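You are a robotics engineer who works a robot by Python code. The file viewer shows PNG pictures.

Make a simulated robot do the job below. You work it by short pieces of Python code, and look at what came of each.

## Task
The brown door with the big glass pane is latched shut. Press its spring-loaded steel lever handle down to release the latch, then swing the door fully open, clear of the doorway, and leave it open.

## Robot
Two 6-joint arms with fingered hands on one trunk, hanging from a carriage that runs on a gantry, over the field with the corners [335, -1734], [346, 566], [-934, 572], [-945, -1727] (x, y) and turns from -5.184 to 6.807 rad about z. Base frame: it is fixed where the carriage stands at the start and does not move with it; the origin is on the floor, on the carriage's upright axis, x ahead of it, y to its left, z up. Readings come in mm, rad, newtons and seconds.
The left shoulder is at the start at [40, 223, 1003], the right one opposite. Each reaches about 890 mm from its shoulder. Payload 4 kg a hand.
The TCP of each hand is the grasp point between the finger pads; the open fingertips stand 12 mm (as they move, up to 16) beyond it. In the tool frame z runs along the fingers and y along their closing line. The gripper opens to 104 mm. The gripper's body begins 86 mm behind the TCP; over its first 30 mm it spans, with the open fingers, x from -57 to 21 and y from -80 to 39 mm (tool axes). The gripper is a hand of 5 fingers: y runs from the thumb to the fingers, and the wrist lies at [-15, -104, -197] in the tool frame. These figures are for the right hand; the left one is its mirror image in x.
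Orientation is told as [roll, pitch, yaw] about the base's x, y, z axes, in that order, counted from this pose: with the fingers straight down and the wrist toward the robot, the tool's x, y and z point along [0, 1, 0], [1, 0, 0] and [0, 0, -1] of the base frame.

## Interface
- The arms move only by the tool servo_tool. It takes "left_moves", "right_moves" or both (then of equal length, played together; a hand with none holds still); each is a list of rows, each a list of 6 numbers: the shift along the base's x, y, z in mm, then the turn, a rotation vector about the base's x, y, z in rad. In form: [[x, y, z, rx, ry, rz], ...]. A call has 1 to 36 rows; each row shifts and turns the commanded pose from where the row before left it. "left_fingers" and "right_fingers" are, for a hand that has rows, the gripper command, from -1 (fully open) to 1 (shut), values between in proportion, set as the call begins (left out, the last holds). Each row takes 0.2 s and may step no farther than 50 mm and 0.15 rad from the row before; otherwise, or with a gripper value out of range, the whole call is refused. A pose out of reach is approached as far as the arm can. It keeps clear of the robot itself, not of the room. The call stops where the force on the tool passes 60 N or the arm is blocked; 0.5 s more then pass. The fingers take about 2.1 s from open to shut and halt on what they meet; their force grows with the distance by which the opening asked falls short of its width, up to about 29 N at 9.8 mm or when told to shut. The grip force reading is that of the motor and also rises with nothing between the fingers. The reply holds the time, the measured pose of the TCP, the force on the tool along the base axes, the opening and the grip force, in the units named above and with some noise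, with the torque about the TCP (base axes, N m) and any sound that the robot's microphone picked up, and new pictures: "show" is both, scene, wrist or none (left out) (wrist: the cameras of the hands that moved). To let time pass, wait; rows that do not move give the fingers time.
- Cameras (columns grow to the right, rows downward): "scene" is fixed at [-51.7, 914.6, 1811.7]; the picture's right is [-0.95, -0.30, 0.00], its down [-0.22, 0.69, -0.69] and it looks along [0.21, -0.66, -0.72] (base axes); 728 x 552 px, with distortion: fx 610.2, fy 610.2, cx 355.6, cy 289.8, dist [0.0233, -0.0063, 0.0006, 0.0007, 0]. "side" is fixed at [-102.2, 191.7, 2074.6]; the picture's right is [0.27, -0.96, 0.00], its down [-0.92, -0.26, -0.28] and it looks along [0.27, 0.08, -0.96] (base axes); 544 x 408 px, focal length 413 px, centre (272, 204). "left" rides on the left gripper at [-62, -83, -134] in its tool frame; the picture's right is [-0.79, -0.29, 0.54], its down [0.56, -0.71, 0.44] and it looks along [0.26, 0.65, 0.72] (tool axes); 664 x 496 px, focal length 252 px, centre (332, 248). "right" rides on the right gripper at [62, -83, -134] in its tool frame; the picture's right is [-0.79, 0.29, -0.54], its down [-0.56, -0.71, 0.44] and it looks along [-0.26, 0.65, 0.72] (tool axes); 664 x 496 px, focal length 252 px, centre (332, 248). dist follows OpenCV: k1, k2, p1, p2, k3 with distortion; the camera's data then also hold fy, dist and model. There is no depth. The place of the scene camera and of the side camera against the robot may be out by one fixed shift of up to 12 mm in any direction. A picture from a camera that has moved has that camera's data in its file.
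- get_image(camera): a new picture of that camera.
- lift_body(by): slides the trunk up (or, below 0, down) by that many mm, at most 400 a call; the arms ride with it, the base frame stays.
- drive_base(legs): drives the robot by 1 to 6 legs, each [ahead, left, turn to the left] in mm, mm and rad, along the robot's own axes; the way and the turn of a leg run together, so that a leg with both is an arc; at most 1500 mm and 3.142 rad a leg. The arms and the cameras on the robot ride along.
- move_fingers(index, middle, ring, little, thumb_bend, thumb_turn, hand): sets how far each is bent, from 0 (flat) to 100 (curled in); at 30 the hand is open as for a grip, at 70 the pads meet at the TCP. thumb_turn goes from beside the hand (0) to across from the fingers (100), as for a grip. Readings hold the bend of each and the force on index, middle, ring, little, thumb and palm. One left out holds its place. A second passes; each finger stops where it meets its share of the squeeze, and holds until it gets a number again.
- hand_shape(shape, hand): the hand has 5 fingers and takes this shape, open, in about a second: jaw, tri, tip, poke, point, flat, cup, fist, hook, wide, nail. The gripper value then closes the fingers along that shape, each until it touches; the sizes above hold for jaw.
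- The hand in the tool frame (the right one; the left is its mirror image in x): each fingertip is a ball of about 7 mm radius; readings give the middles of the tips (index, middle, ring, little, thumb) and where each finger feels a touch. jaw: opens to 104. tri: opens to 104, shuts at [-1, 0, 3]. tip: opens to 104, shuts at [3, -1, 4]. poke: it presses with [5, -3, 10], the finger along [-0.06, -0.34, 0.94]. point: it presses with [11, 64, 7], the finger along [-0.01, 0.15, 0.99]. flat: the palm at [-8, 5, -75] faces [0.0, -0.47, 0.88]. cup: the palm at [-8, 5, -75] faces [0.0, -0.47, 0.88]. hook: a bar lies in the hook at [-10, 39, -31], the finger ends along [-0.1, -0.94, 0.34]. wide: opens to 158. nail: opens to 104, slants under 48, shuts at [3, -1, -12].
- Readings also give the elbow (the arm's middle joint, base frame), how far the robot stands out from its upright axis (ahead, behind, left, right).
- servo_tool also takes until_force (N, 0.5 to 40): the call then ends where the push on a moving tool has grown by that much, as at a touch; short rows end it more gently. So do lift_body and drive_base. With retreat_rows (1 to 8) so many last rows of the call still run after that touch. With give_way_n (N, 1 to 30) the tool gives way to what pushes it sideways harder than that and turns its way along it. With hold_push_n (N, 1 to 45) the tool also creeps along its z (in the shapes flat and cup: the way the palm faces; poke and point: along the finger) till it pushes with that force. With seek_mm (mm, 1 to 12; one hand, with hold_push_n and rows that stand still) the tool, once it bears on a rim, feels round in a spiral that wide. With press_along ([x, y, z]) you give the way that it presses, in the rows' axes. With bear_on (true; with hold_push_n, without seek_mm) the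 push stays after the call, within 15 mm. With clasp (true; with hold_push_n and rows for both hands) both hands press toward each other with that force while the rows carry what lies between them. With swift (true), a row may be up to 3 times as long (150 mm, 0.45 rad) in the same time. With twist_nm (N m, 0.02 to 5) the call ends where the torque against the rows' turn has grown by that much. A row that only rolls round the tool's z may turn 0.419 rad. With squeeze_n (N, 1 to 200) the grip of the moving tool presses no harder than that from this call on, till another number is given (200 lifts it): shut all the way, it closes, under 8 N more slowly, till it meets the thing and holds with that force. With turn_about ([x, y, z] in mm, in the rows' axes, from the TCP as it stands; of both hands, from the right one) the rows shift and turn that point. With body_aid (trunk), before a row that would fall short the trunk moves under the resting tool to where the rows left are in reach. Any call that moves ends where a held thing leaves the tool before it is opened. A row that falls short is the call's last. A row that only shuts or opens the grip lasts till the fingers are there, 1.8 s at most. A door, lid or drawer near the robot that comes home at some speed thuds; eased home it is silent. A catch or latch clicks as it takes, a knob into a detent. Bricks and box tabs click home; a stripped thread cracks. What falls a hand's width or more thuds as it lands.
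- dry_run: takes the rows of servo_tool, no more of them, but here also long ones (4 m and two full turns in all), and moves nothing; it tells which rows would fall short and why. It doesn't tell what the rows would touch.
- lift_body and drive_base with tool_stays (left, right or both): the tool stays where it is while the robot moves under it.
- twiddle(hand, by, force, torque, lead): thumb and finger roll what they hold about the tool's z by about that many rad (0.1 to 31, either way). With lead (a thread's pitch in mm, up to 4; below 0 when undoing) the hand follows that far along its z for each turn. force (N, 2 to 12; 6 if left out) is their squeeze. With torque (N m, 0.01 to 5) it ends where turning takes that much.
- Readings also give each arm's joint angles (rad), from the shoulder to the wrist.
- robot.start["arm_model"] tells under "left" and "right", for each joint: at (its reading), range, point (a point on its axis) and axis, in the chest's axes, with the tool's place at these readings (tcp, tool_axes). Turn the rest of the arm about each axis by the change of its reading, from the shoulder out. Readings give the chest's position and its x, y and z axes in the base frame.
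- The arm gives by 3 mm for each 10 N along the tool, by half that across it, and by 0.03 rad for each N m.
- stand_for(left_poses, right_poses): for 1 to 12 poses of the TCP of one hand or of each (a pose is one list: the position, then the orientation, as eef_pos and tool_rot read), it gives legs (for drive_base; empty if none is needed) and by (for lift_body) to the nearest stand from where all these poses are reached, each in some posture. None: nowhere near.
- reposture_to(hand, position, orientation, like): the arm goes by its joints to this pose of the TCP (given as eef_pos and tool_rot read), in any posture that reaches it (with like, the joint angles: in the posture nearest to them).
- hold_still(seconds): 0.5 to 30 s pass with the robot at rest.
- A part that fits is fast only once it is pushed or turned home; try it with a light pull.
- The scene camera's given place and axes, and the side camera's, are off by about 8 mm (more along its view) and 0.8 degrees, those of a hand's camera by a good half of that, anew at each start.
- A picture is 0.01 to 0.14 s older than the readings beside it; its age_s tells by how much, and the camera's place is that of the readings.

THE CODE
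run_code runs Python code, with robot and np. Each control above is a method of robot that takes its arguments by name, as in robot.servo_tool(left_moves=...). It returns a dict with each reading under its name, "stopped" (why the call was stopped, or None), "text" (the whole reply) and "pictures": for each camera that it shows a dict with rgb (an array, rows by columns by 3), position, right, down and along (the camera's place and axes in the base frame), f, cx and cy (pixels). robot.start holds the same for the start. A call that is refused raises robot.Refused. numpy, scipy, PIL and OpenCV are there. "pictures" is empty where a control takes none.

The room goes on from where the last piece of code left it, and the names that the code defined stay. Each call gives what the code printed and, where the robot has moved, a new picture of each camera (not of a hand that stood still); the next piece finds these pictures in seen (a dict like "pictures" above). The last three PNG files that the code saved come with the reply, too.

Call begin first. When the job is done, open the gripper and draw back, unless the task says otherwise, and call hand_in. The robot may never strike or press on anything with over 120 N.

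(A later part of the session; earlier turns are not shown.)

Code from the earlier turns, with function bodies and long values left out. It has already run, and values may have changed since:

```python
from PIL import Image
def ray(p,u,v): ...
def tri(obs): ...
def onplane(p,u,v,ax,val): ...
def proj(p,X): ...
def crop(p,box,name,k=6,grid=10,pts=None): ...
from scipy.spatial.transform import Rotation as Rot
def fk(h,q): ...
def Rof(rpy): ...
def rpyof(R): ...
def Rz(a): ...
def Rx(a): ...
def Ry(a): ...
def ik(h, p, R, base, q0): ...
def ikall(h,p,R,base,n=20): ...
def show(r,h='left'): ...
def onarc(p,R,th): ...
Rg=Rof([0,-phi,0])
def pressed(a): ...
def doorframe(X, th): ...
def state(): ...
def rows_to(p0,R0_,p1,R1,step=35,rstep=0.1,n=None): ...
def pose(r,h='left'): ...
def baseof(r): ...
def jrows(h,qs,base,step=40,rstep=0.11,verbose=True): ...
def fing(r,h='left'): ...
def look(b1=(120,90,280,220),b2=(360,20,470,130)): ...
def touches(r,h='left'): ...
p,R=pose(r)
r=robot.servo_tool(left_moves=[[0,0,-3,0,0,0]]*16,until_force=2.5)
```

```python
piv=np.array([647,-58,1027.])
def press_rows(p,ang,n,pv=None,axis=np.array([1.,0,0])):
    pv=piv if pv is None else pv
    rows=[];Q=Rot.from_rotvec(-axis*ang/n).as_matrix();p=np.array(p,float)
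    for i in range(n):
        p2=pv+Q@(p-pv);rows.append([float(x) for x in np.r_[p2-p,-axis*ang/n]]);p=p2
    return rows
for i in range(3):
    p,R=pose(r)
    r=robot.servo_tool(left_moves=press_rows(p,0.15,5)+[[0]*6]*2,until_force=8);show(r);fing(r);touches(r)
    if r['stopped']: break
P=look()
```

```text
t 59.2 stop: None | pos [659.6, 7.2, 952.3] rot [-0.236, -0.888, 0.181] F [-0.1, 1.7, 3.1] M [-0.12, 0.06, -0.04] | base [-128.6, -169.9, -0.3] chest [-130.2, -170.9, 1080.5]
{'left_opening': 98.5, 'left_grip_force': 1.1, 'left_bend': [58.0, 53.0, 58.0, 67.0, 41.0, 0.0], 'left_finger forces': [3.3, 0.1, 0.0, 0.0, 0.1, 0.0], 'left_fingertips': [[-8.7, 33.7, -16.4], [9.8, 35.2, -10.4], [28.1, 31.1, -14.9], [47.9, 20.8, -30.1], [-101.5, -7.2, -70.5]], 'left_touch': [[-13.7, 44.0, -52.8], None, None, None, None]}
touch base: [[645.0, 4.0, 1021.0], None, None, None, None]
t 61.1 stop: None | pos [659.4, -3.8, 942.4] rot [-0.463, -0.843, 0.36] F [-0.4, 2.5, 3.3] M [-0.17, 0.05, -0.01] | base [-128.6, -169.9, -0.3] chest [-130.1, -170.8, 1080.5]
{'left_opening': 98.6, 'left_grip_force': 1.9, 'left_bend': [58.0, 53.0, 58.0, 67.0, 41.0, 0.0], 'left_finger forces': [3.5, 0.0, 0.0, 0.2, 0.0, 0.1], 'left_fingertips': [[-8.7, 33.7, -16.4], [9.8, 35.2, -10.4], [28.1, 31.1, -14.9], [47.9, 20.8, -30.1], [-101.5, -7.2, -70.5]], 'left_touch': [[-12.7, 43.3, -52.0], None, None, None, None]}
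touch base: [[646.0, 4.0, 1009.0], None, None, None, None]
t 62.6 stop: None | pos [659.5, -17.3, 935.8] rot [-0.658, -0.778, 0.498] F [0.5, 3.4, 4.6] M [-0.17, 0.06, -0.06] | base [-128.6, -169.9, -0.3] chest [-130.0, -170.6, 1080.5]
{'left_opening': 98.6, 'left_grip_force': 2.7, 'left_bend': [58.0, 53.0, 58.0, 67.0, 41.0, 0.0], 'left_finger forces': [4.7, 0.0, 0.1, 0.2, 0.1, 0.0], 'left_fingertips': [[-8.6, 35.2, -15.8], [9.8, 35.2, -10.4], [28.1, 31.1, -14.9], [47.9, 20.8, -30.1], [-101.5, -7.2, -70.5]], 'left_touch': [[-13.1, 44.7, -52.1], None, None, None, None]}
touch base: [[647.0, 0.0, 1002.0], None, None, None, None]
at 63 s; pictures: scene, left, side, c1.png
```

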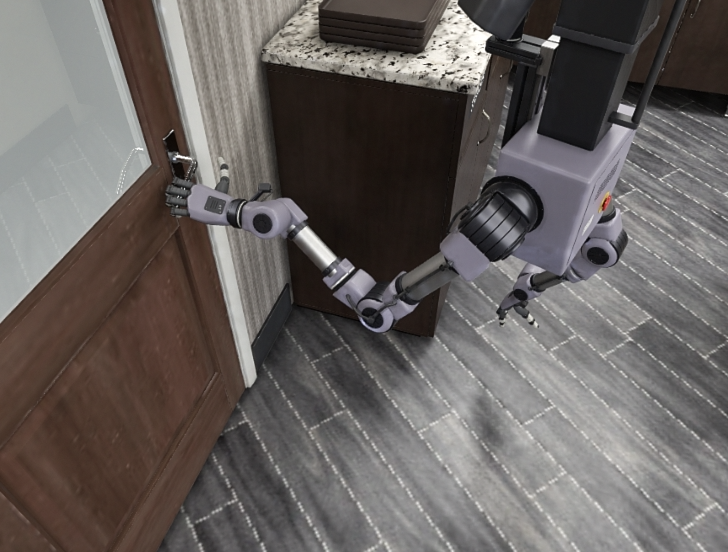

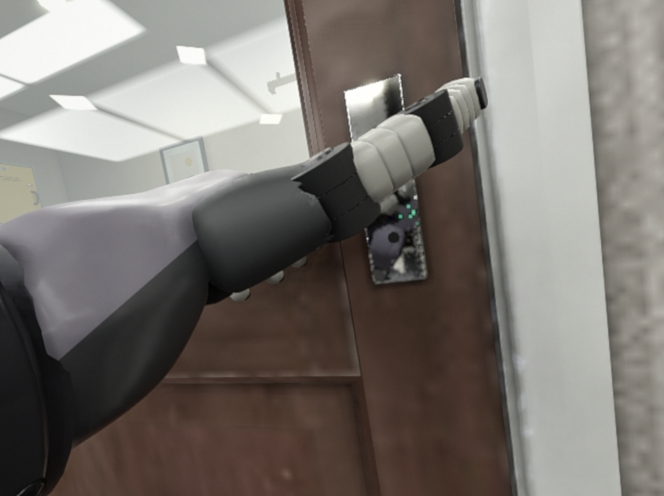

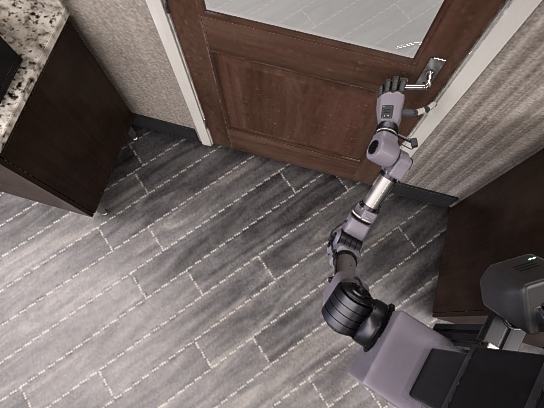

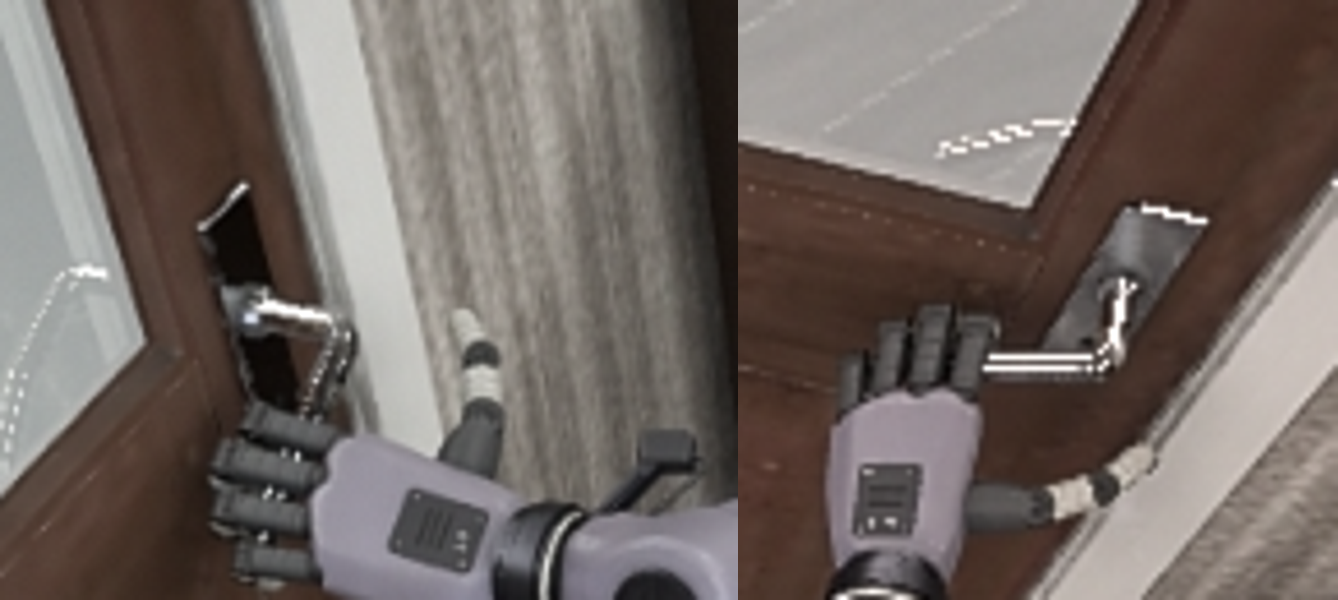

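```python
def lever_hand_angle(r):
    return -Rot.from_matrix(pose(r)[1]@Rg.T).as_rotvec()[0]
for i in range(4):
    p,R=pose(r)
    r=robot.servo_tool(left_moves=press_rows(p,0.1,5)+[[0]*6]*2,until_force=5);show(r);fing(r);touches(r);print('hand angle',lever_hand_angle(r))
    if r['stopped'] or np.linalg.norm(r['left_force'])>11: break
P=look()
```

```text
t 64.2 stop: None | pos [658.5, -27.0, 932.2] rot [-0.783, -0.726, 0.582] F [0.4, 5.5, 2.6] M [-0.17, 0.08, -0.09] | base [-128.6, -169.9, -0.3] chest [-130.0, -170.5, 1080.5]
{'left_opening': 98.7, 'left_grip_force': 3.2, 'left_bend': [57.0, 53.0, 58.0, 67.0, 41.0, 0.0], 'left_finger forces': [5.2, 0.0, 0.1, 0.9, 0.0, 0.1], 'left_fingertips': [[-8.6, 35.2, -15.8], [9.8, 35.2, -10.4], [28.1, 31.1, -14.9], [47.9, 20.8, -30.1], [-101.5, -7.2, -70.5]], 'left_touch': [[-12.8, 44.7, -52.0], None, None, [44.9, 37.4, -38.7], None]}
touch base: [[646.0, -2.0, 996.0], None, None, [652.0, 39.0, 954.0], None]
hand angle 0.5556874486067606
t 65.9 stop: None | pos [659.4, -35.1, 929.5] rot [-0.888, -0.67, 0.654] F [1.1, 5.2, 2.8] M [-0.29, 0.04, -0.11] | base [-128.6, -169.9, -0.3] chest [-130.7, -169.2, 1080.0]
{'left_opening': 98.4, 'left_grip_force': 3.4, 'left_bend': [58.0, 53.0, 58.0, 67.0, 41.0, 0.0], 'left_finger forces': [5.8, 0.0, 0.1, 1.2, 0.0, 0.0], 'left_fingertips': [[-8.6, 35.2, -15.8], [9.8, 35.2, -10.4], [28.1, 31.1, -14.9], [47.9, 20.8, -30.1], [-101.5, -7.2, -70.5]], 'left_touch': [[-12.7, 43.6, -51.8], None, None, [45.0, 37.0, -38.3], None]}
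touch base: [[646.0, -5.0, 990.0], None, None, [652.0, 33.0, 944.0], None]
hand angle 0.6536633737516507
t 67.4 stop: None | pos [659.7, -43.1, 928.6] rot [-0.976, -0.608, 0.705] F [-0.5, 9.7, 4.8] M [-0.29, 0.08, -0.13] | base [-128.6, -169.9, -0.3] chest [-130.7, -168.7, 1080.0]
{'left_opening': 98.7, 'left_grip_force': 6.0, 'left_bend': [57.0, 53.0, 58.0, 67.0, 41.0, 0.0], 'left_finger forces': [8.8, 0.0, 0.6, 2.0, 0.0, 0.0], 'left_fingertips': [[-9.8, 34.9, -17.3], [9.8, 35.2, -10.4], [28.1, 31.1, -14.9], [48.2, 21.9, -31.7], [-101.5, -7.2, -70.5]], 'left_touch': [[-11.8, 45.8, -52.9], None, [32.2, 46.3, -37.1], [46.7, 38.2, -38.3], None]}
touch base: [[647.0, -5.0, 987.0], None, [660.0, 21.0, 950.0], [654.0, 28.0, 936.0], None]
hand angle 0.747540836584032
t 68.8 stop: stopped in row 4 (left hand): the force on the tool changed by as much as was asked; the commanded pose now lies on the row's line, as far along as the tool got | pos [659.1, -46.5, 929.9] rot [-1.032, -0.574, 0.733] F [1.4, 6.4, 2.8] M [-0.19, 0.08, -0.16] | base [-128.6, -170.0, -0.3] chest [-130.7, -169.2, 1079.9]
{'left_opening': 98.7, 'left_grip_force': 5.2, 'left_bend': [57.0, 53.0, 57.0, 67.0, 41.0, 0.0], 'left_finger forces': [7.1, 0.1, 1.9, 2.1, 0.1, 0.0], 'left_fingertips': [[-8.1, 34.6, -15.9], [10.1, 36.6, -10.1], [29.2, 32.7, -16.4], [47.9, 20.3, -29.5], [-101.5, -7.2, -70.5]], 'left_touch': [[-12.1, 44.8, -53.6], None, [31.6, 48.0, -39.2], [45.9, 39.6, -40.9], None]}
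touch base: [[645.0, -6.0, 986.0], None, [659.0, 20.0, 950.0], [652.0, 26.0, 936.0], None]
hand angle 0.8049080111126845
at 69 s; pictures: scene, left, side, c1.png
```

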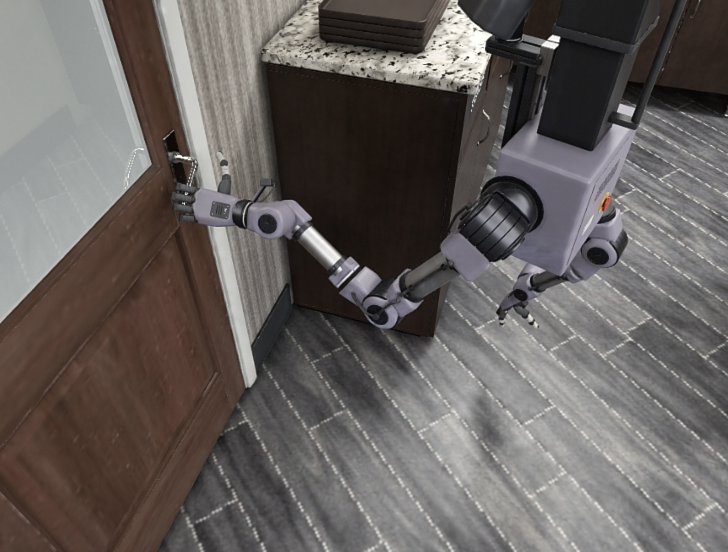

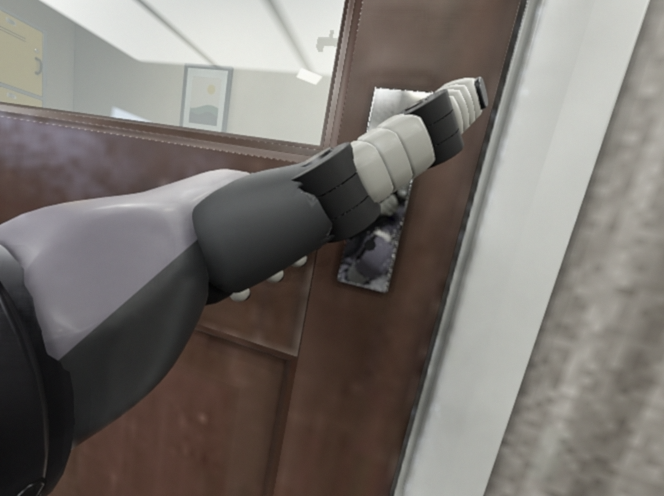

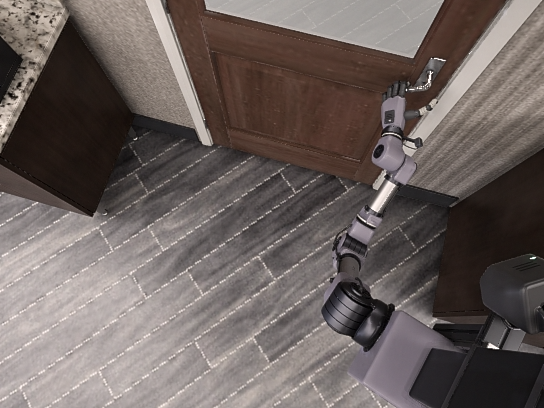

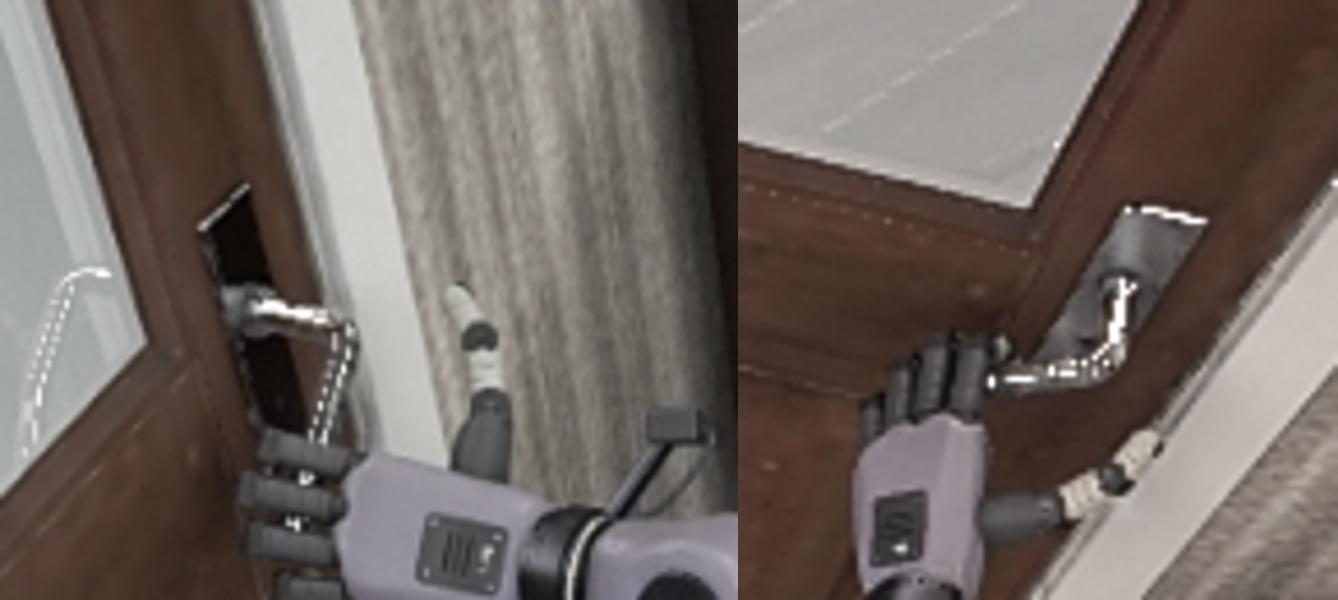

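```python
H=np.array([697,750.])
def arc_rows(p,ang,n):
    return press_rows(p,ang,n,pv=np.r_[H,0],axis=np.array([0,0,1.]))
p,R=pose(r)
r=robot.servo_tool(left_moves=arc_rows(p,0.07,18)+[[0]*6]*2,until_force=15);show(r);fing(r);touches(r)
P=look()
```

```text
t 72.9 stop: None | pos [602.8, -41.4, 931.1] rot [-1.033, -0.569, 0.668] F [1.3, 6.9, 1.7] M [-0.3, 0.01, -0.12] | base [-128.6, -169.9, -0.3] chest [-130.7, -169.1, 1080.0]
{'left_opening': 98.6, 'left_grip_force': 5.8, 'left_bend': [57.0, 53.0, 57.0, 66.0, 41.0, 0.0], 'left_finger forces': [6.5, 0.0, 2.2, 2.6, 0.1, 0.1], 'left_fingertips': [[-8.1, 34.6, -15.9], [10.1, 36.6, -10.1], [28.7, 31.5, -15.6], [47.9, 22.0, -30.9], [-101.5, -7.2, -70.5]], 'left_touch': [[-12.4, 44.6, -52.8], None, [32.6, 48.9, -38.3], [46.6, 40.1, -40.7], None]}
touch base: [[592.0, -0.0, 987.0], None, [608.0, 26.0, 950.0], [601.0, 32.0, 937.0], None]
at 73 s; pictures: scene, left, side, c1.png
```

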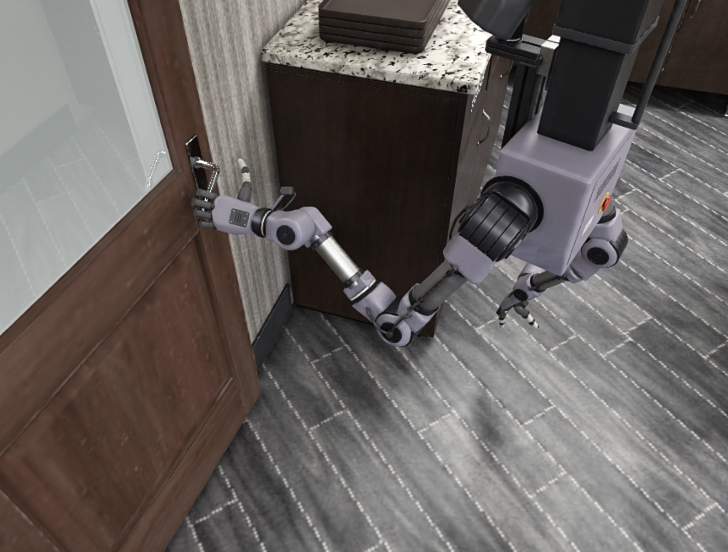

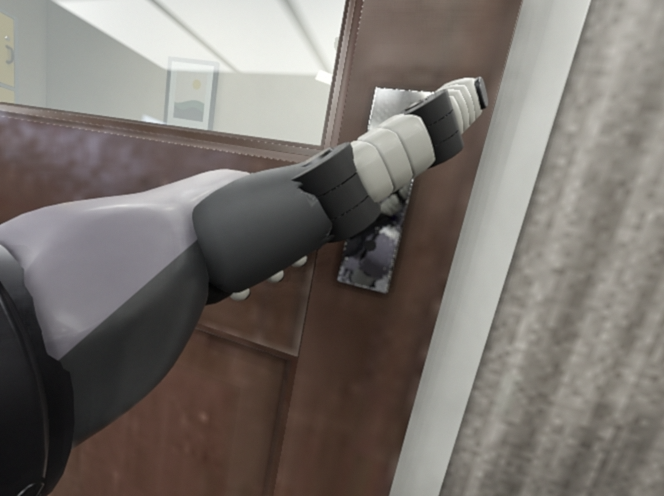

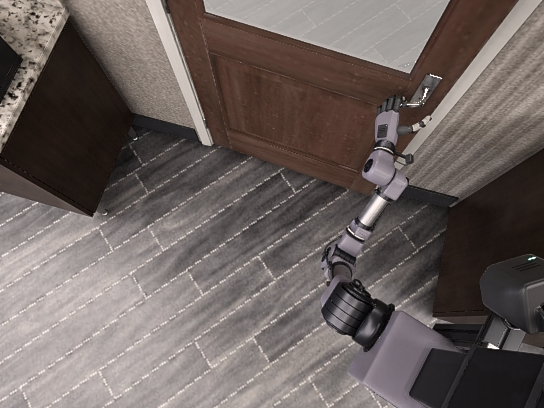

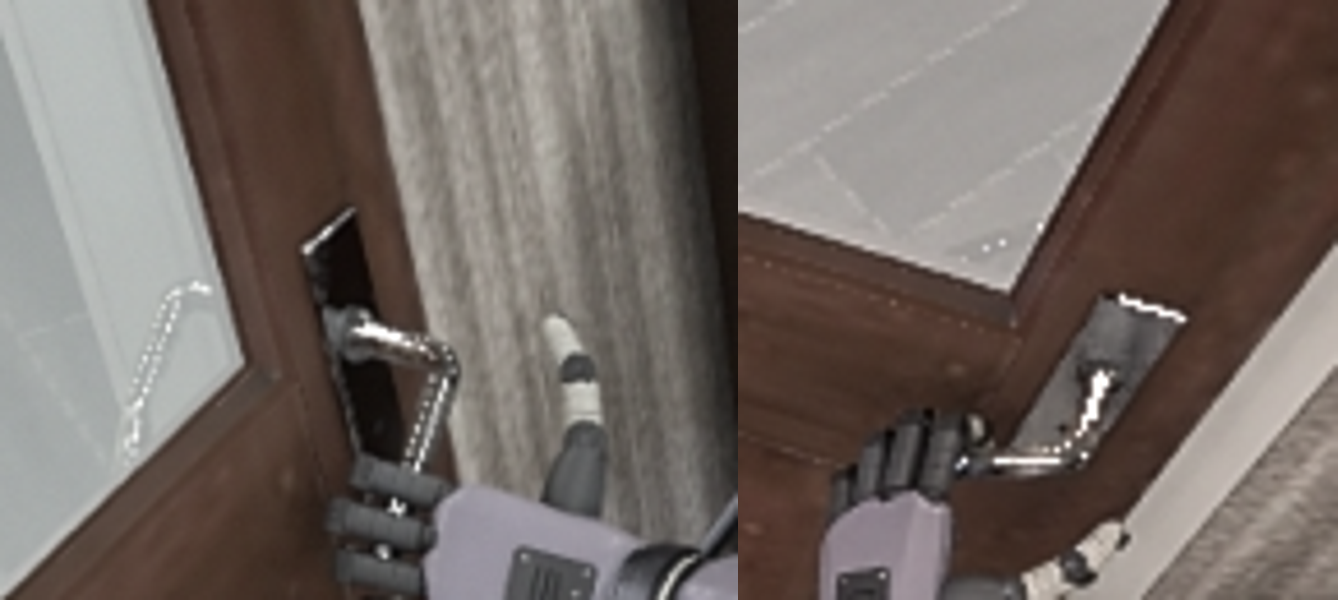

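```python
def door_angle(r):
    # from the hand's position about the hinge, allowing for the lever angle
    p,R=pose(r);c=p+R@np.array([-12.5,44.5,-52.5])
    d=c[:2]-H;rad=np.linalg.norm(d)
    return np.arctan2(-d[0],-d[1])-np.arcsin((H[0]-646)/rad),rad,c[2]
p,R=pose(r)
r=robot.servo_tool(left_moves=arc_rows(p,0.055,12)+[[0]*6]*2,until_force=15);show(r);fing(r)
th=door_angle(r)[0];print(door_angle(r))
pv,_=onarc(piv,np.eye(3),th);ax=Rz(-th)@[1,0,0]
p,R=pose(r)
r=robot.servo_tool(left_moves=press_rows(p,-0.68,17,pv,ax)+[[0]*6]*2,until_force=12);show(r);fing(r);touches(r);print(door_angle(r),r['left_joint angles'])
P=look((140,90,320,240),(340,50,470,180))
```

```text
t 76.2 stop: None | pos [561.3, -35.4, 931.4] rot [-1.034, -0.574, 0.611] F [1.7, 9.2, 2.2] M [-0.28, 0.06, -0.11] | base [-128.6, -169.9, -0.3] chest [-130.6, -168.9, 1080.0]
{'left_opening': 98.6, 'left_grip_force': 6.2, 'left_bend': [57.0, 53.0, 57.0, 67.0, 41.0, 0.0], 'left_finger forces': [6.3, 0.0, 3.0, 3.2, 0.0, 0.0], 'left_fingertips': [[-8.3, 35.0, -16.6], [10.1, 36.6, -10.1], [29.3, 31.0, -15.7], [48.8, 20.8, -30.3], [-101.5, -7.2, -70.5]], 'left_touch': [[-12.0, 44.5, -53.4], None, [32.3, 48.1, -39.2], [46.0, 39.2, -41.5], None]}
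(np.float64(0.12387570034202966), np.float64(757.7674403625987), np.float64(987.1286497567158))
t 80.2 stop: None | pos [566.5, 19.0, 957.6] rot [-0.194, -0.887, 0.029] F [-1.6, -0.2, 1.2] M [0.0, -0.02, 0.02] | base [-128.6, -169.9, -0.3] chest [-130.8, -169.5, 1080.6]
{'left_opening': 98.3, 'left_grip_force': 0.7, 'left_bend': [58.0, 53.0, 58.0, 68.0, 41.0, 0.0], 'left_finger forces': [1.6, 0.1, 0.0, 0.4, 0.0, 0.0], 'left_fingertips': [[-9.0, 33.3, -16.3], [10.1, 36.6, -10.1], [29.3, 31.0, -15.7], [47.7, 21.3, -30.7], [-101.5, -7.2, -70.5]], 'left_touch': [[-12.8, 44.3, -50.5], None, None, [44.6, 36.8, -38.7], None]}
touch base: [[554.0, 16.0, 1025.0], None, None, [565.0, 70.0, 1005.0], None]
(np.float64(0.1257277437374501), np.float64(747.5642406806295), np.float64(1026.162091335453)) [0.281, 0.408, 0.0, 2.072, -0.052, -0.853, 0.55]
at 80 s; pictures: scene, left, side, c1.png
```

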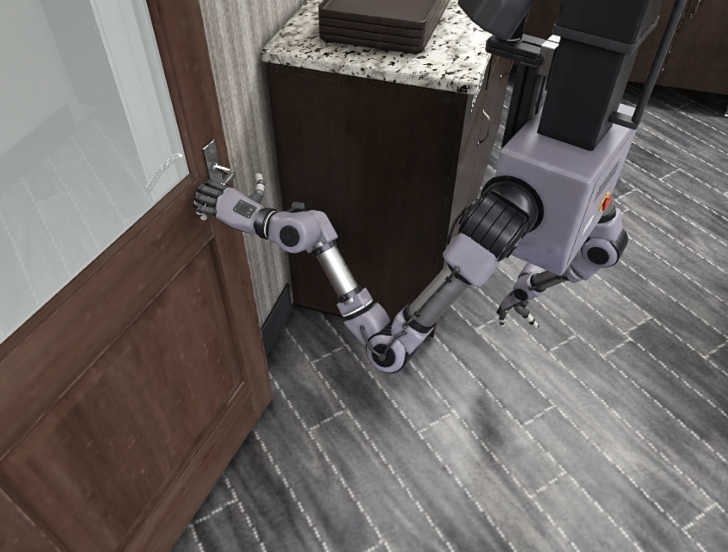

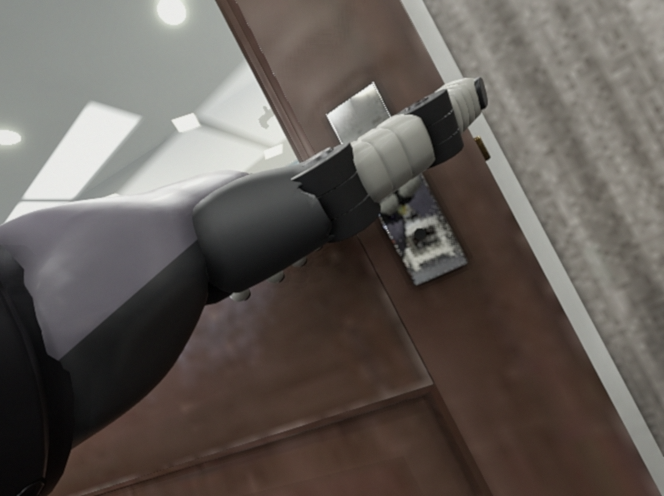

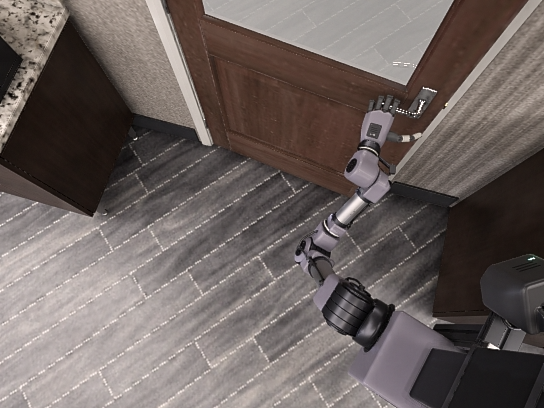

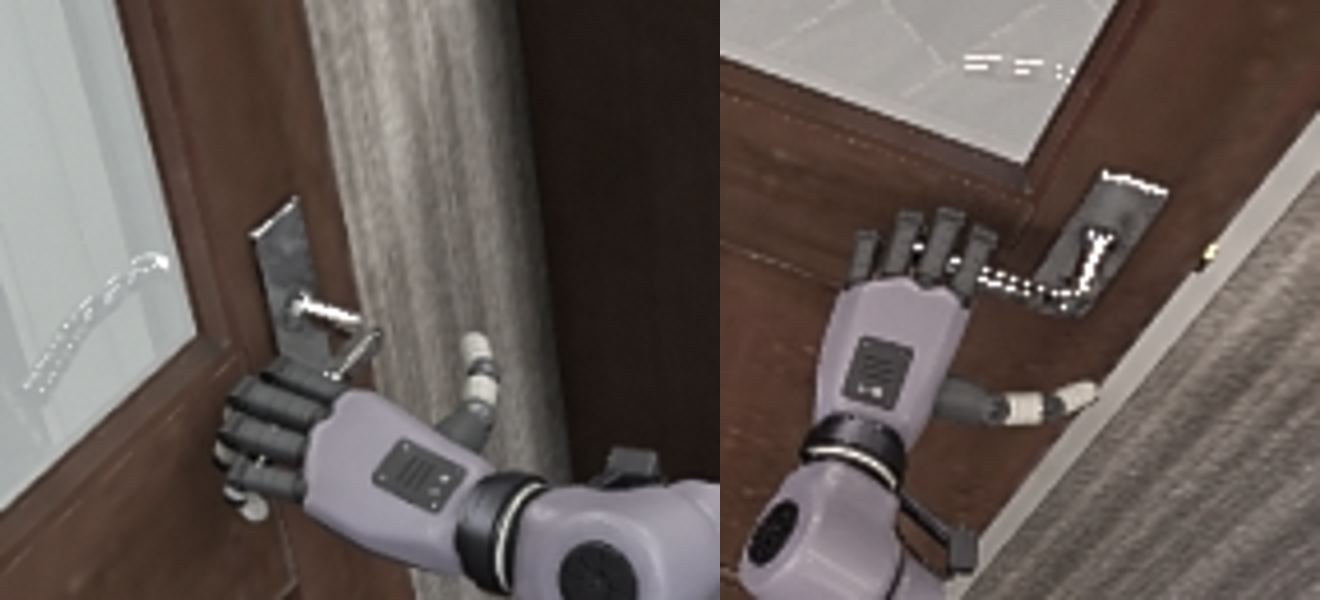

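```python
def arc_leg(r,d):
    b=baseof(r);v=np.array([b[1]-H[1],-(b[0]-H[0]),0])*d
    v=Rz(-b[2])@v
    return [float(v[0]),float(v[1]),float(-d)]
b0=baseof(r);leg=arc_leg(r,0.08);print(leg,onarc([b0[0],b0[1],0],np.eye(3),0.08)[0])
r=robot.drive_base(legs=[leg],until_force=12);show(r);fing(r);print(door_angle(r))
P=look((160,100,360,260),(320,70,470,220))
```

```text
[-89.83953326577769, 41.53974047327723, -0.08] [-201.634 -100.406    0.   ]
t 84.1 stop: None | pos [508.7, 31.9, 957.7] rot [-0.198, -0.888, -0.049] F [0.1, 1.7, 2.0] M [-0.03, 0.07, -0.01] | base [-202.7, -101.8, -0.382] chest [-200.6, -102.1, 1080.0]
{'left_opening': 98.2, 'left_grip_force': 1.4, 'left_bend': [59.0, 53.0, 57.0, 67.0, 41.0, 0.0], 'left_finger forces': [1.9, 0.0, 0.0, 0.5, 0.0, 0.0], 'left_fingertips': [[-9.0, 33.3, -16.3], [10.1, 36.6, -10.1], [29.3, 31.0, -15.7], [47.7, 21.3, -30.7], [-101.5, -7.2, -70.5]], 'left_touch': [[-12.8, 43.9, -51.9], None, None, [45.1, 36.6, -37.7], None]}
(np.float64(0.20563425897358606), np.float64(747.2140095469863), np.float64(1026.253507594472))
at 84 s; pictures: scene, right, left, side, c1.png
```

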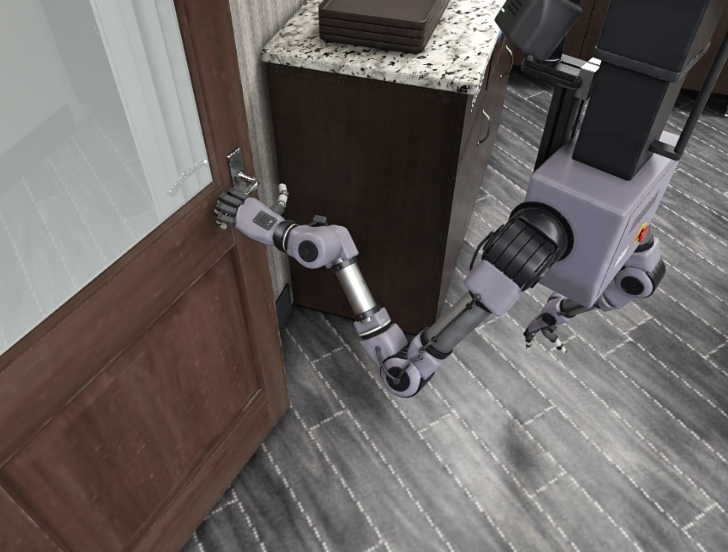

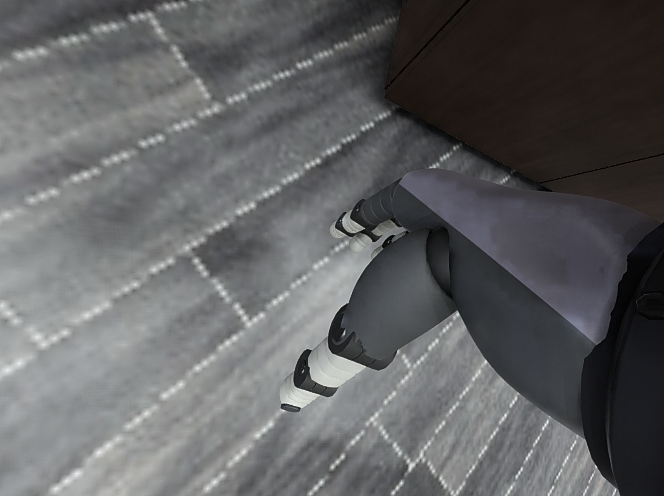

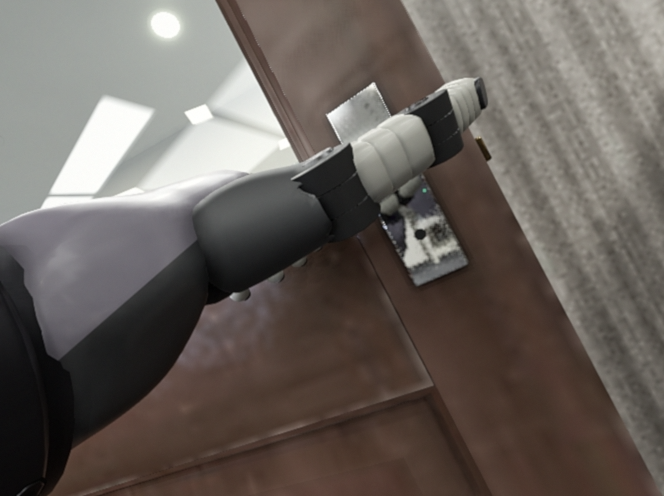

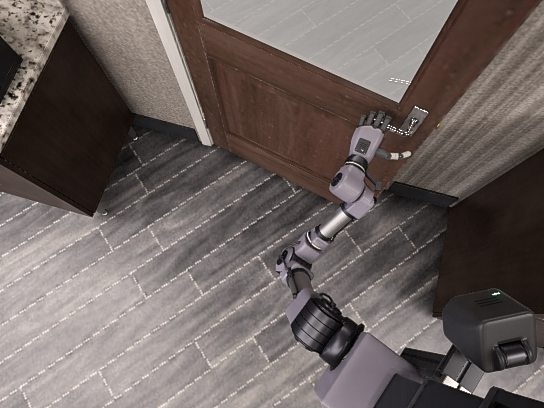

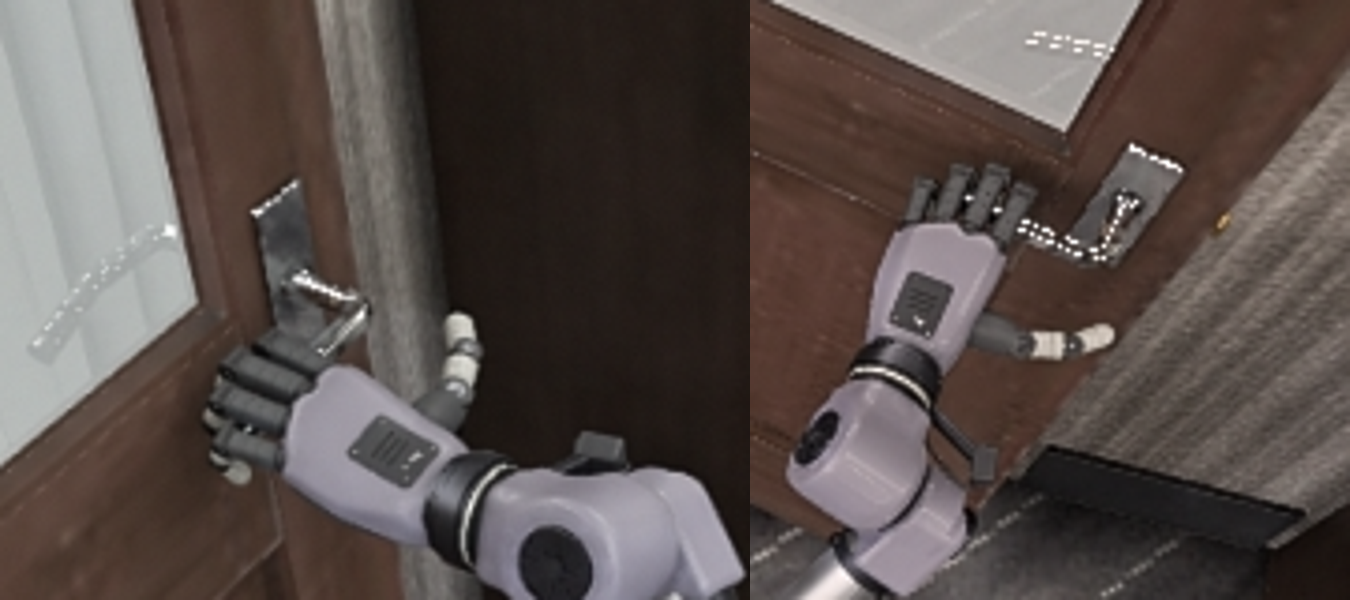

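```python
for i in range(2):
    r=robot.drive_base(legs=[arc_leg(r,0.16)],until_force=12);show(r);fing(r);print(door_angle(r))
    if r['stopped'] or max(r['left_finger forces'])<0.3 or np.linalg.norm(r['left_force'])>10: break
```

```text
t 91.2 stop: None | pos [397.6, 72.6, 959.8] rot [-0.196, -0.887, -0.21] F [-1.5, 0.2, 1.9] M [-0.02, -0.01, 0.0] | base [-321.8, 51.3, -0.539] chest [-324.4, 52.9, 1080.3]
{'left_opening': 98.2, 'left_grip_force': 1.4, 'left_bend': [59.0, 53.0, 57.0, 68.0, 41.0, 0.0], 'left_finger forces': [1.4, 0.1, 0.5, 0.3, 0.1, 0.0], 'left_fingertips': [[-9.0, 33.3, -16.3], [10.1, 36.6, -10.1], [29.5, 32.0, -14.9], [47.7, 21.3, -30.7], [-101.5, -7.2, -70.5]], 'left_touch': [[-13.2, 44.7, -49.1], None, [32.5, 45.6, -35.4], None, None]}
(np.float64(0.3651250618278441), np.float64(745.5247304326084), np.float64(1028.364732455645))
t 98.3 stop: None | pos [292.3, 128.4, 959.6] rot [-0.199, -0.885, -0.369] F [1.8, 3.2, 1.9] M [-0.16, 0.08, -0.06] | base [-421.6, 223.7, -0.698] chest [-422.1, 225.0, 1079.0]
{'left_opening': 98.2, 'left_grip_force': 2.2, 'left_bend': [59.0, 53.0, 57.0, 68.0, 41.0, 0.0], 'left_finger forces': [1.8, 0.2, 1.0, 2.2, 0.0, 0.0], 'left_fingertips': [[-9.0, 33.3, -16.3], [10.1, 36.6, -10.1], [29.5, 32.0, -14.9], [47.7, 21.3, -30.7], [-101.5, -7.2, -70.5]], 'left_touch': [[-12.7, 44.3, -49.5], None, [32.8, 46.4, -35.1], [46.3, 37.7, -37.2], None]}
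(np.float64(0.5260022828565506), np.float64(746.4805817063507), np.float64(1028.1956952531496))
at 98 s; pictures: scene, right, left, side
```

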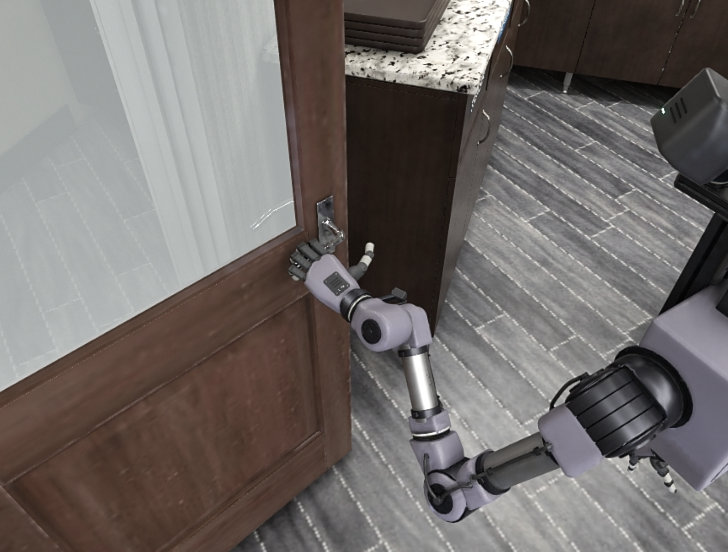

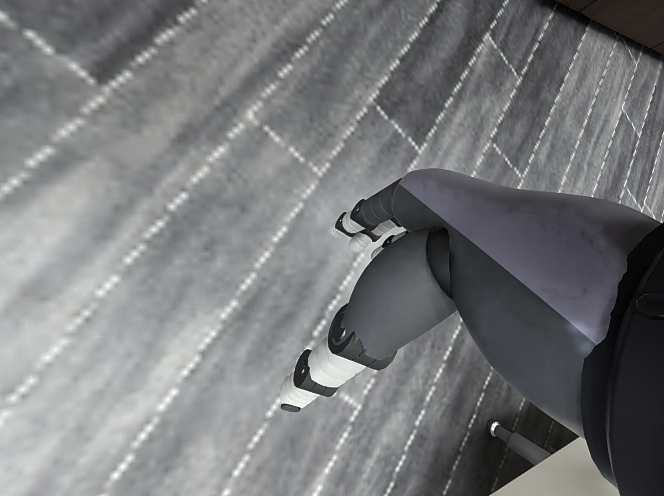

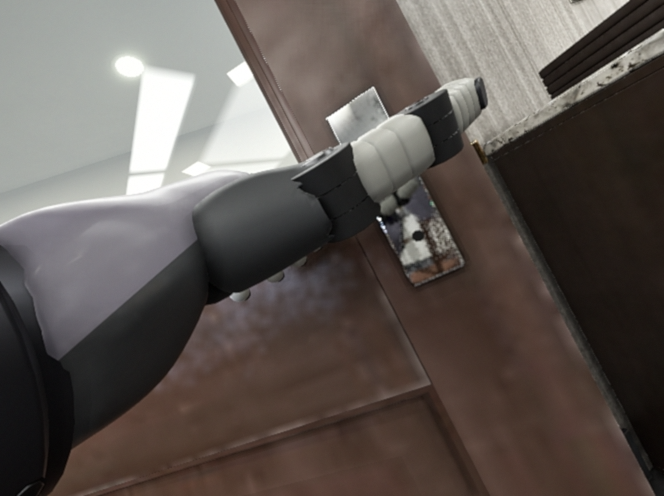

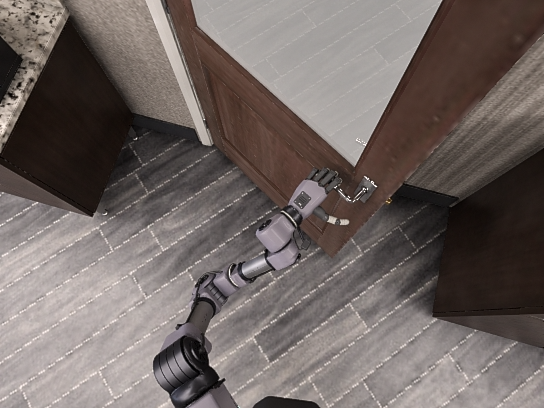

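```python
ri=seen['right'];print(ri['position'],ri['along'])
print('foot',onplane(ri,494,428,2,0))
for z in (0,100,150): print(z,onplane(ri,555,452,2,z),onplane(ri,495,494,2,z),onplane(ri,585,438,2,z))
print(r['right_joint angles'],r['right_eef_pos'],r['stands out'])
```

```text
[-532.3   13.5  433.9] [-0.004 -0.373 -0.928]
foot [-1003.1  -540.5     0. ]
0 [-1149.5  -767.9     0. ] [-1157.1  -524.9     0. ] [-1164.8  -915.8     0. ]
100 [-1007.3  -587.8   100. ] [-1013.1  -400.8   100. ] [-1019.   -701.6   100. ]
150 [-936.2 -497.8  150. ] [-941.1 -338.7  150. ] [-946.1 -594.6  150. ]
[-0.501, 0.04, 0.0, 1.147, -0.002, -0.492, -0.003] [-566.4, -45.1, 277.2] [640.0, 167.0, 457.0, 360.0]
at 98 s; pictures: none, as the robot has not moved
```

```python
b=baseof(r);B=Rz(b[2]);q0=np.array(r['right_joint angles'])
camax=np.array([-0.26,0.65,0.72])
for q5 in (-2.0,-1.5,1.5,2.0):
  for q6 in (-0.5,0.5):
    for q7 in (-1.5,0,1.5):
        q=q0.copy();q[4]=q5;q[5]=q6;q[6]=q7;p,R,_=fk('right',q);print(q5,q6,q7,(B@p+[b[0],b[1],b[3]]).round(),(B@R@camax).round(2))
```

```text
-2.0 -0.5 -1.5 [-403. -197.  436.] [ 0.31 -0.59 -0.75]
-2.0 -0.5 0 [-453. -202.  421.] [ 0.5  -0.74 -0.46]
-2.0 -0.5 1.5 [-448. -171.  380.] [ 0.2  -0.93 -0.33]
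-2.0 0.5 -1.5 [-331.  -12.  363.] [ 0.48  0.35 -0.81]
-2.0 0.5 0 [-373.  -23.  335.] [ 0.75  0.14 -0.66]
-2.0 0.5 1.5 [-388.   26.  330.] [ 0.6  -0.18 -0.79]
-1.5 -0.5 -1.5 [-471. -217.  408.] [ 0.24 -0.52 -0.82]
-1.5 -0.5 0 [-515. -199.  385.] [ 0.29 -0.78 -0.56]
-1.5 -0.5 1.5 [-489. -166.  354.] [-0.07 -0.85 -0.52]
-1.5 0.5 -1.5 [-322.  -68.  396.] [ 0.75  0.26 -0.61]
-1.5 0.5 0 [-357.  -56.  360.] [ 0.88 -0.06 -0.48]
-1.5 0.5 1.5 [-352.   -5.  365.] [ 0.66 -0.27 -0.71]
1.5 -0.5 -1.5 [-442.   64.  283.] [ 0.62 -0.23 -0.76]
1.5 -0.5 0 [-403.   59.  318.] [ 0.45  0.07 -0.9 ]
1.5 -0.5 1.5 [-403.    7.  316.] [ 0.66  0.31 -0.7 ]
1.5 0.5 -1.5 [-558. -114.  286.] [-0.04 -0.88 -0.48]
1.5 0.5 0 [-511. -126.  308.] [-0.13 -0.65 -0.76]
1.5 0.5 1.5 [-532. -160.  342.] [ 0.23 -0.54 -0.82]
2.0 -0.5 -1.5 [-376.   59.  323.] [ 0.65 -0.33 -0.69]
2.0 -0.5 0 [-352.   33.  360.] [ 0.64  0.04 -0.77]
2.0 -0.5 1.5 [-370.  -13.  345.] [ 0.87  0.13 -0.49]
2.0 0.5 -1.5 [-545.  -54.  263.] [-0.24 -0.69 -0.69]
2.0 0.5 0 [-513.  -87.  287.] [-0.17 -0.4  -0.91]
2.0 0.5 1.5 [-552. -115.  308.] [ 0.2  -0.43 -0.88]
at 98 s; pictures: none, as the robot has not moved
```

```python
ql=q0.copy();ql[4]=2.2;ql[5]=-0.492
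qlook=q0.copy();qlook[4]=-0.3;qlook[5]=-1.9;qlook[6]=-2.2
best=[]
for q5 in np.arange(-2.4,2.5,0.3):
  for q6 in np.arange(-1.8,-0.3,0.3):
    for q7 in np.arange(-2.7,2.8,0.3):
        q=q0.copy();q[4]=q5;q[5]=q6;q[6]=q7;p,R,_=fk('right',q);a=B@R@camax
        best.append((a@np.array([-0.92,0.2,-0.3])-0.03*np.abs(q-q0).sum(),q.round(2),(B@p+[b[0],b[1],b[3]]).round(),a.round(2)))
best.sort(key=lambda x:-x[0])
for x in best[:4]: print(x)
rr=jrows('right',[q0,best[0][1]],b,step=30,rstep=0.12);print(len(rr),robot.dry_run(right_moves=rr)['text'])
```

```text
(np.float64(0.9302761996204546), array([-0.5 ,  0.04,  0.  ,  1.15, -0.  , -1.8 ,  0.3 ]), array([-721.,  102.,  437.]), array([-0.87,  0.33, -0.39]))
(np.float64(0.9298311544304316), array([-0.5 ,  0.04,  0.  ,  1.15, -0.3 , -1.8 , -0.  ]), array([-751.,   39.,  459.]), array([-0.93,  0.05, -0.38]))
(np.float64(0.9293851931876881), array([-0.5 ,  0.04,  0.  ,  1.15, -0.  , -1.8 , -0.  ]), array([-729.,   96.,  443.]), array([-0.83,  0.32, -0.46]))
(np.float64(0.9254419517008264), array([-0.5 ,  0.04,  0.  ,  1.15, -0.3 , -1.8 ,  0.3 ]), array([-746.,   45.,  451.]), array([-0.96,  0.07, -0.3 ]))
[-623.    6.  291.] [-0.077  0.841 -0.815] elbow [-650.  107.  763.] wrist [-569.  -50.  501.]
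[-672.   51.  330.] [-0.313  1.172 -1.108] elbow [-650.  107.  763.] wrist [-569.  -51.  501.]
[-706.   85.  388.] [-1.411  1.342 -2.24 ] elbow [-650.  107.  763.] wrist [-569.  -51.  501.]
[-720.  101.  437.] [-2.137  1.203 -2.976] elbow [-650.  107.  763.] wrist [-569.  -51.  501.]
12 every row is in reach
right fingertips at the last pose, as now bent (base frame): [[-736.0, 105.0, 381.0], [-751.0, 92.0, 387.0], [-763.0, 75.0, 392.0], [-767.0, 46.0, 400.0], [-701.0, 104.0, 494.0]]
at 98 s; pictures: scene, side
```

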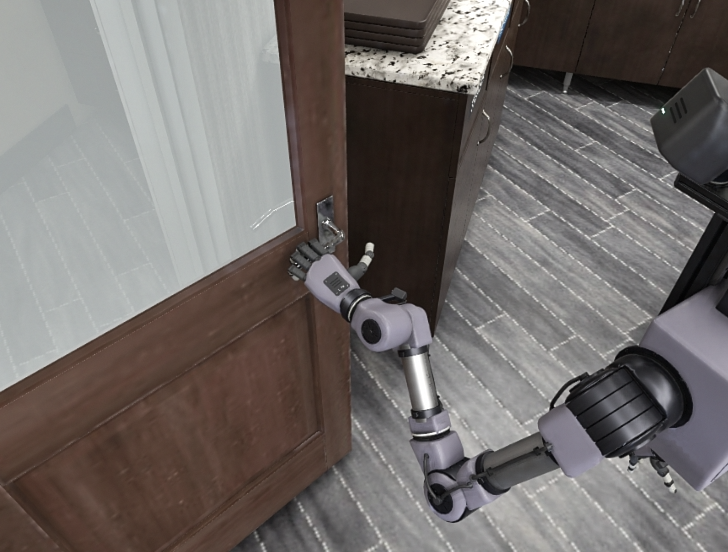

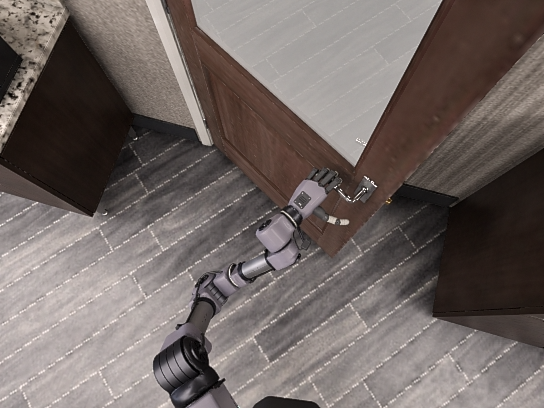

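```python
r=robot.servo_tool(right_moves=rr[:6],until_force=8);show(r,'right')
Ra=robot.get_image(camera='right')['pictures']['right'];Image.fromarray(Ra['rgb']).save('c2.png')
r=robot.servo_tool(right_moves=rr[6:],until_force=8);show(r,'right');show(r);fing(r)
Rb=robot.get_image(camera='right')['pictures']['right']
```

```text
t 104.9 stop: None | pos [-671.6, 49.2, 330.9] rot [-0.316, 1.17, -1.109] F [0.9, -0.7, 0.2] M [0.01, -0.01, -0.02] | base [-421.5, 223.7, -0.698] chest [-421.9, 224.8, 1079.0]
t 110.7 stop: None | pos [-721.1, 99.2, 437.6] rot [-2.142, 1.204, -2.977] F [-0.2, 0.2, 0.6] M [-0.03, -0.01, 0.02] | base [-421.5, 223.6, -0.698] chest [-421.9, 224.8, 1079.0]
t 110.7 stop: None | pos [292.7, 128.6, 960.1] rot [-0.201, -0.885, -0.367] F [1.3, 1.9, 0.3] M [-0.07, 0.05, -0.03] | base [-421.5, 223.6, -0.698] chest [-421.9, 224.8, 1079.0]
{'left_opening': 98.2, 'left_grip_force': 2.3, 'left_bend': [59.0, 53.0, 57.0, 68.0, 41.0, 0.0], 'left_finger forces': [1.4, 0.1, 0.5, 1.1, 0.0, 0.0], 'left_fingertips': [[-9.0, 33.3, -16.3], [10.1, 36.6, -10.1], [29.5, 32.0, -14.9], [47.7, 21.3, -30.7], [-101.5, -7.2, -70.5]], 'left_touch': [[-13.5, 44.5, -51.8], None, [31.9, 46.5, -35.6], [45.1, 37.2, -38.2], None]}
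at 111 s; pictures: scene, right, side, c2.png
```

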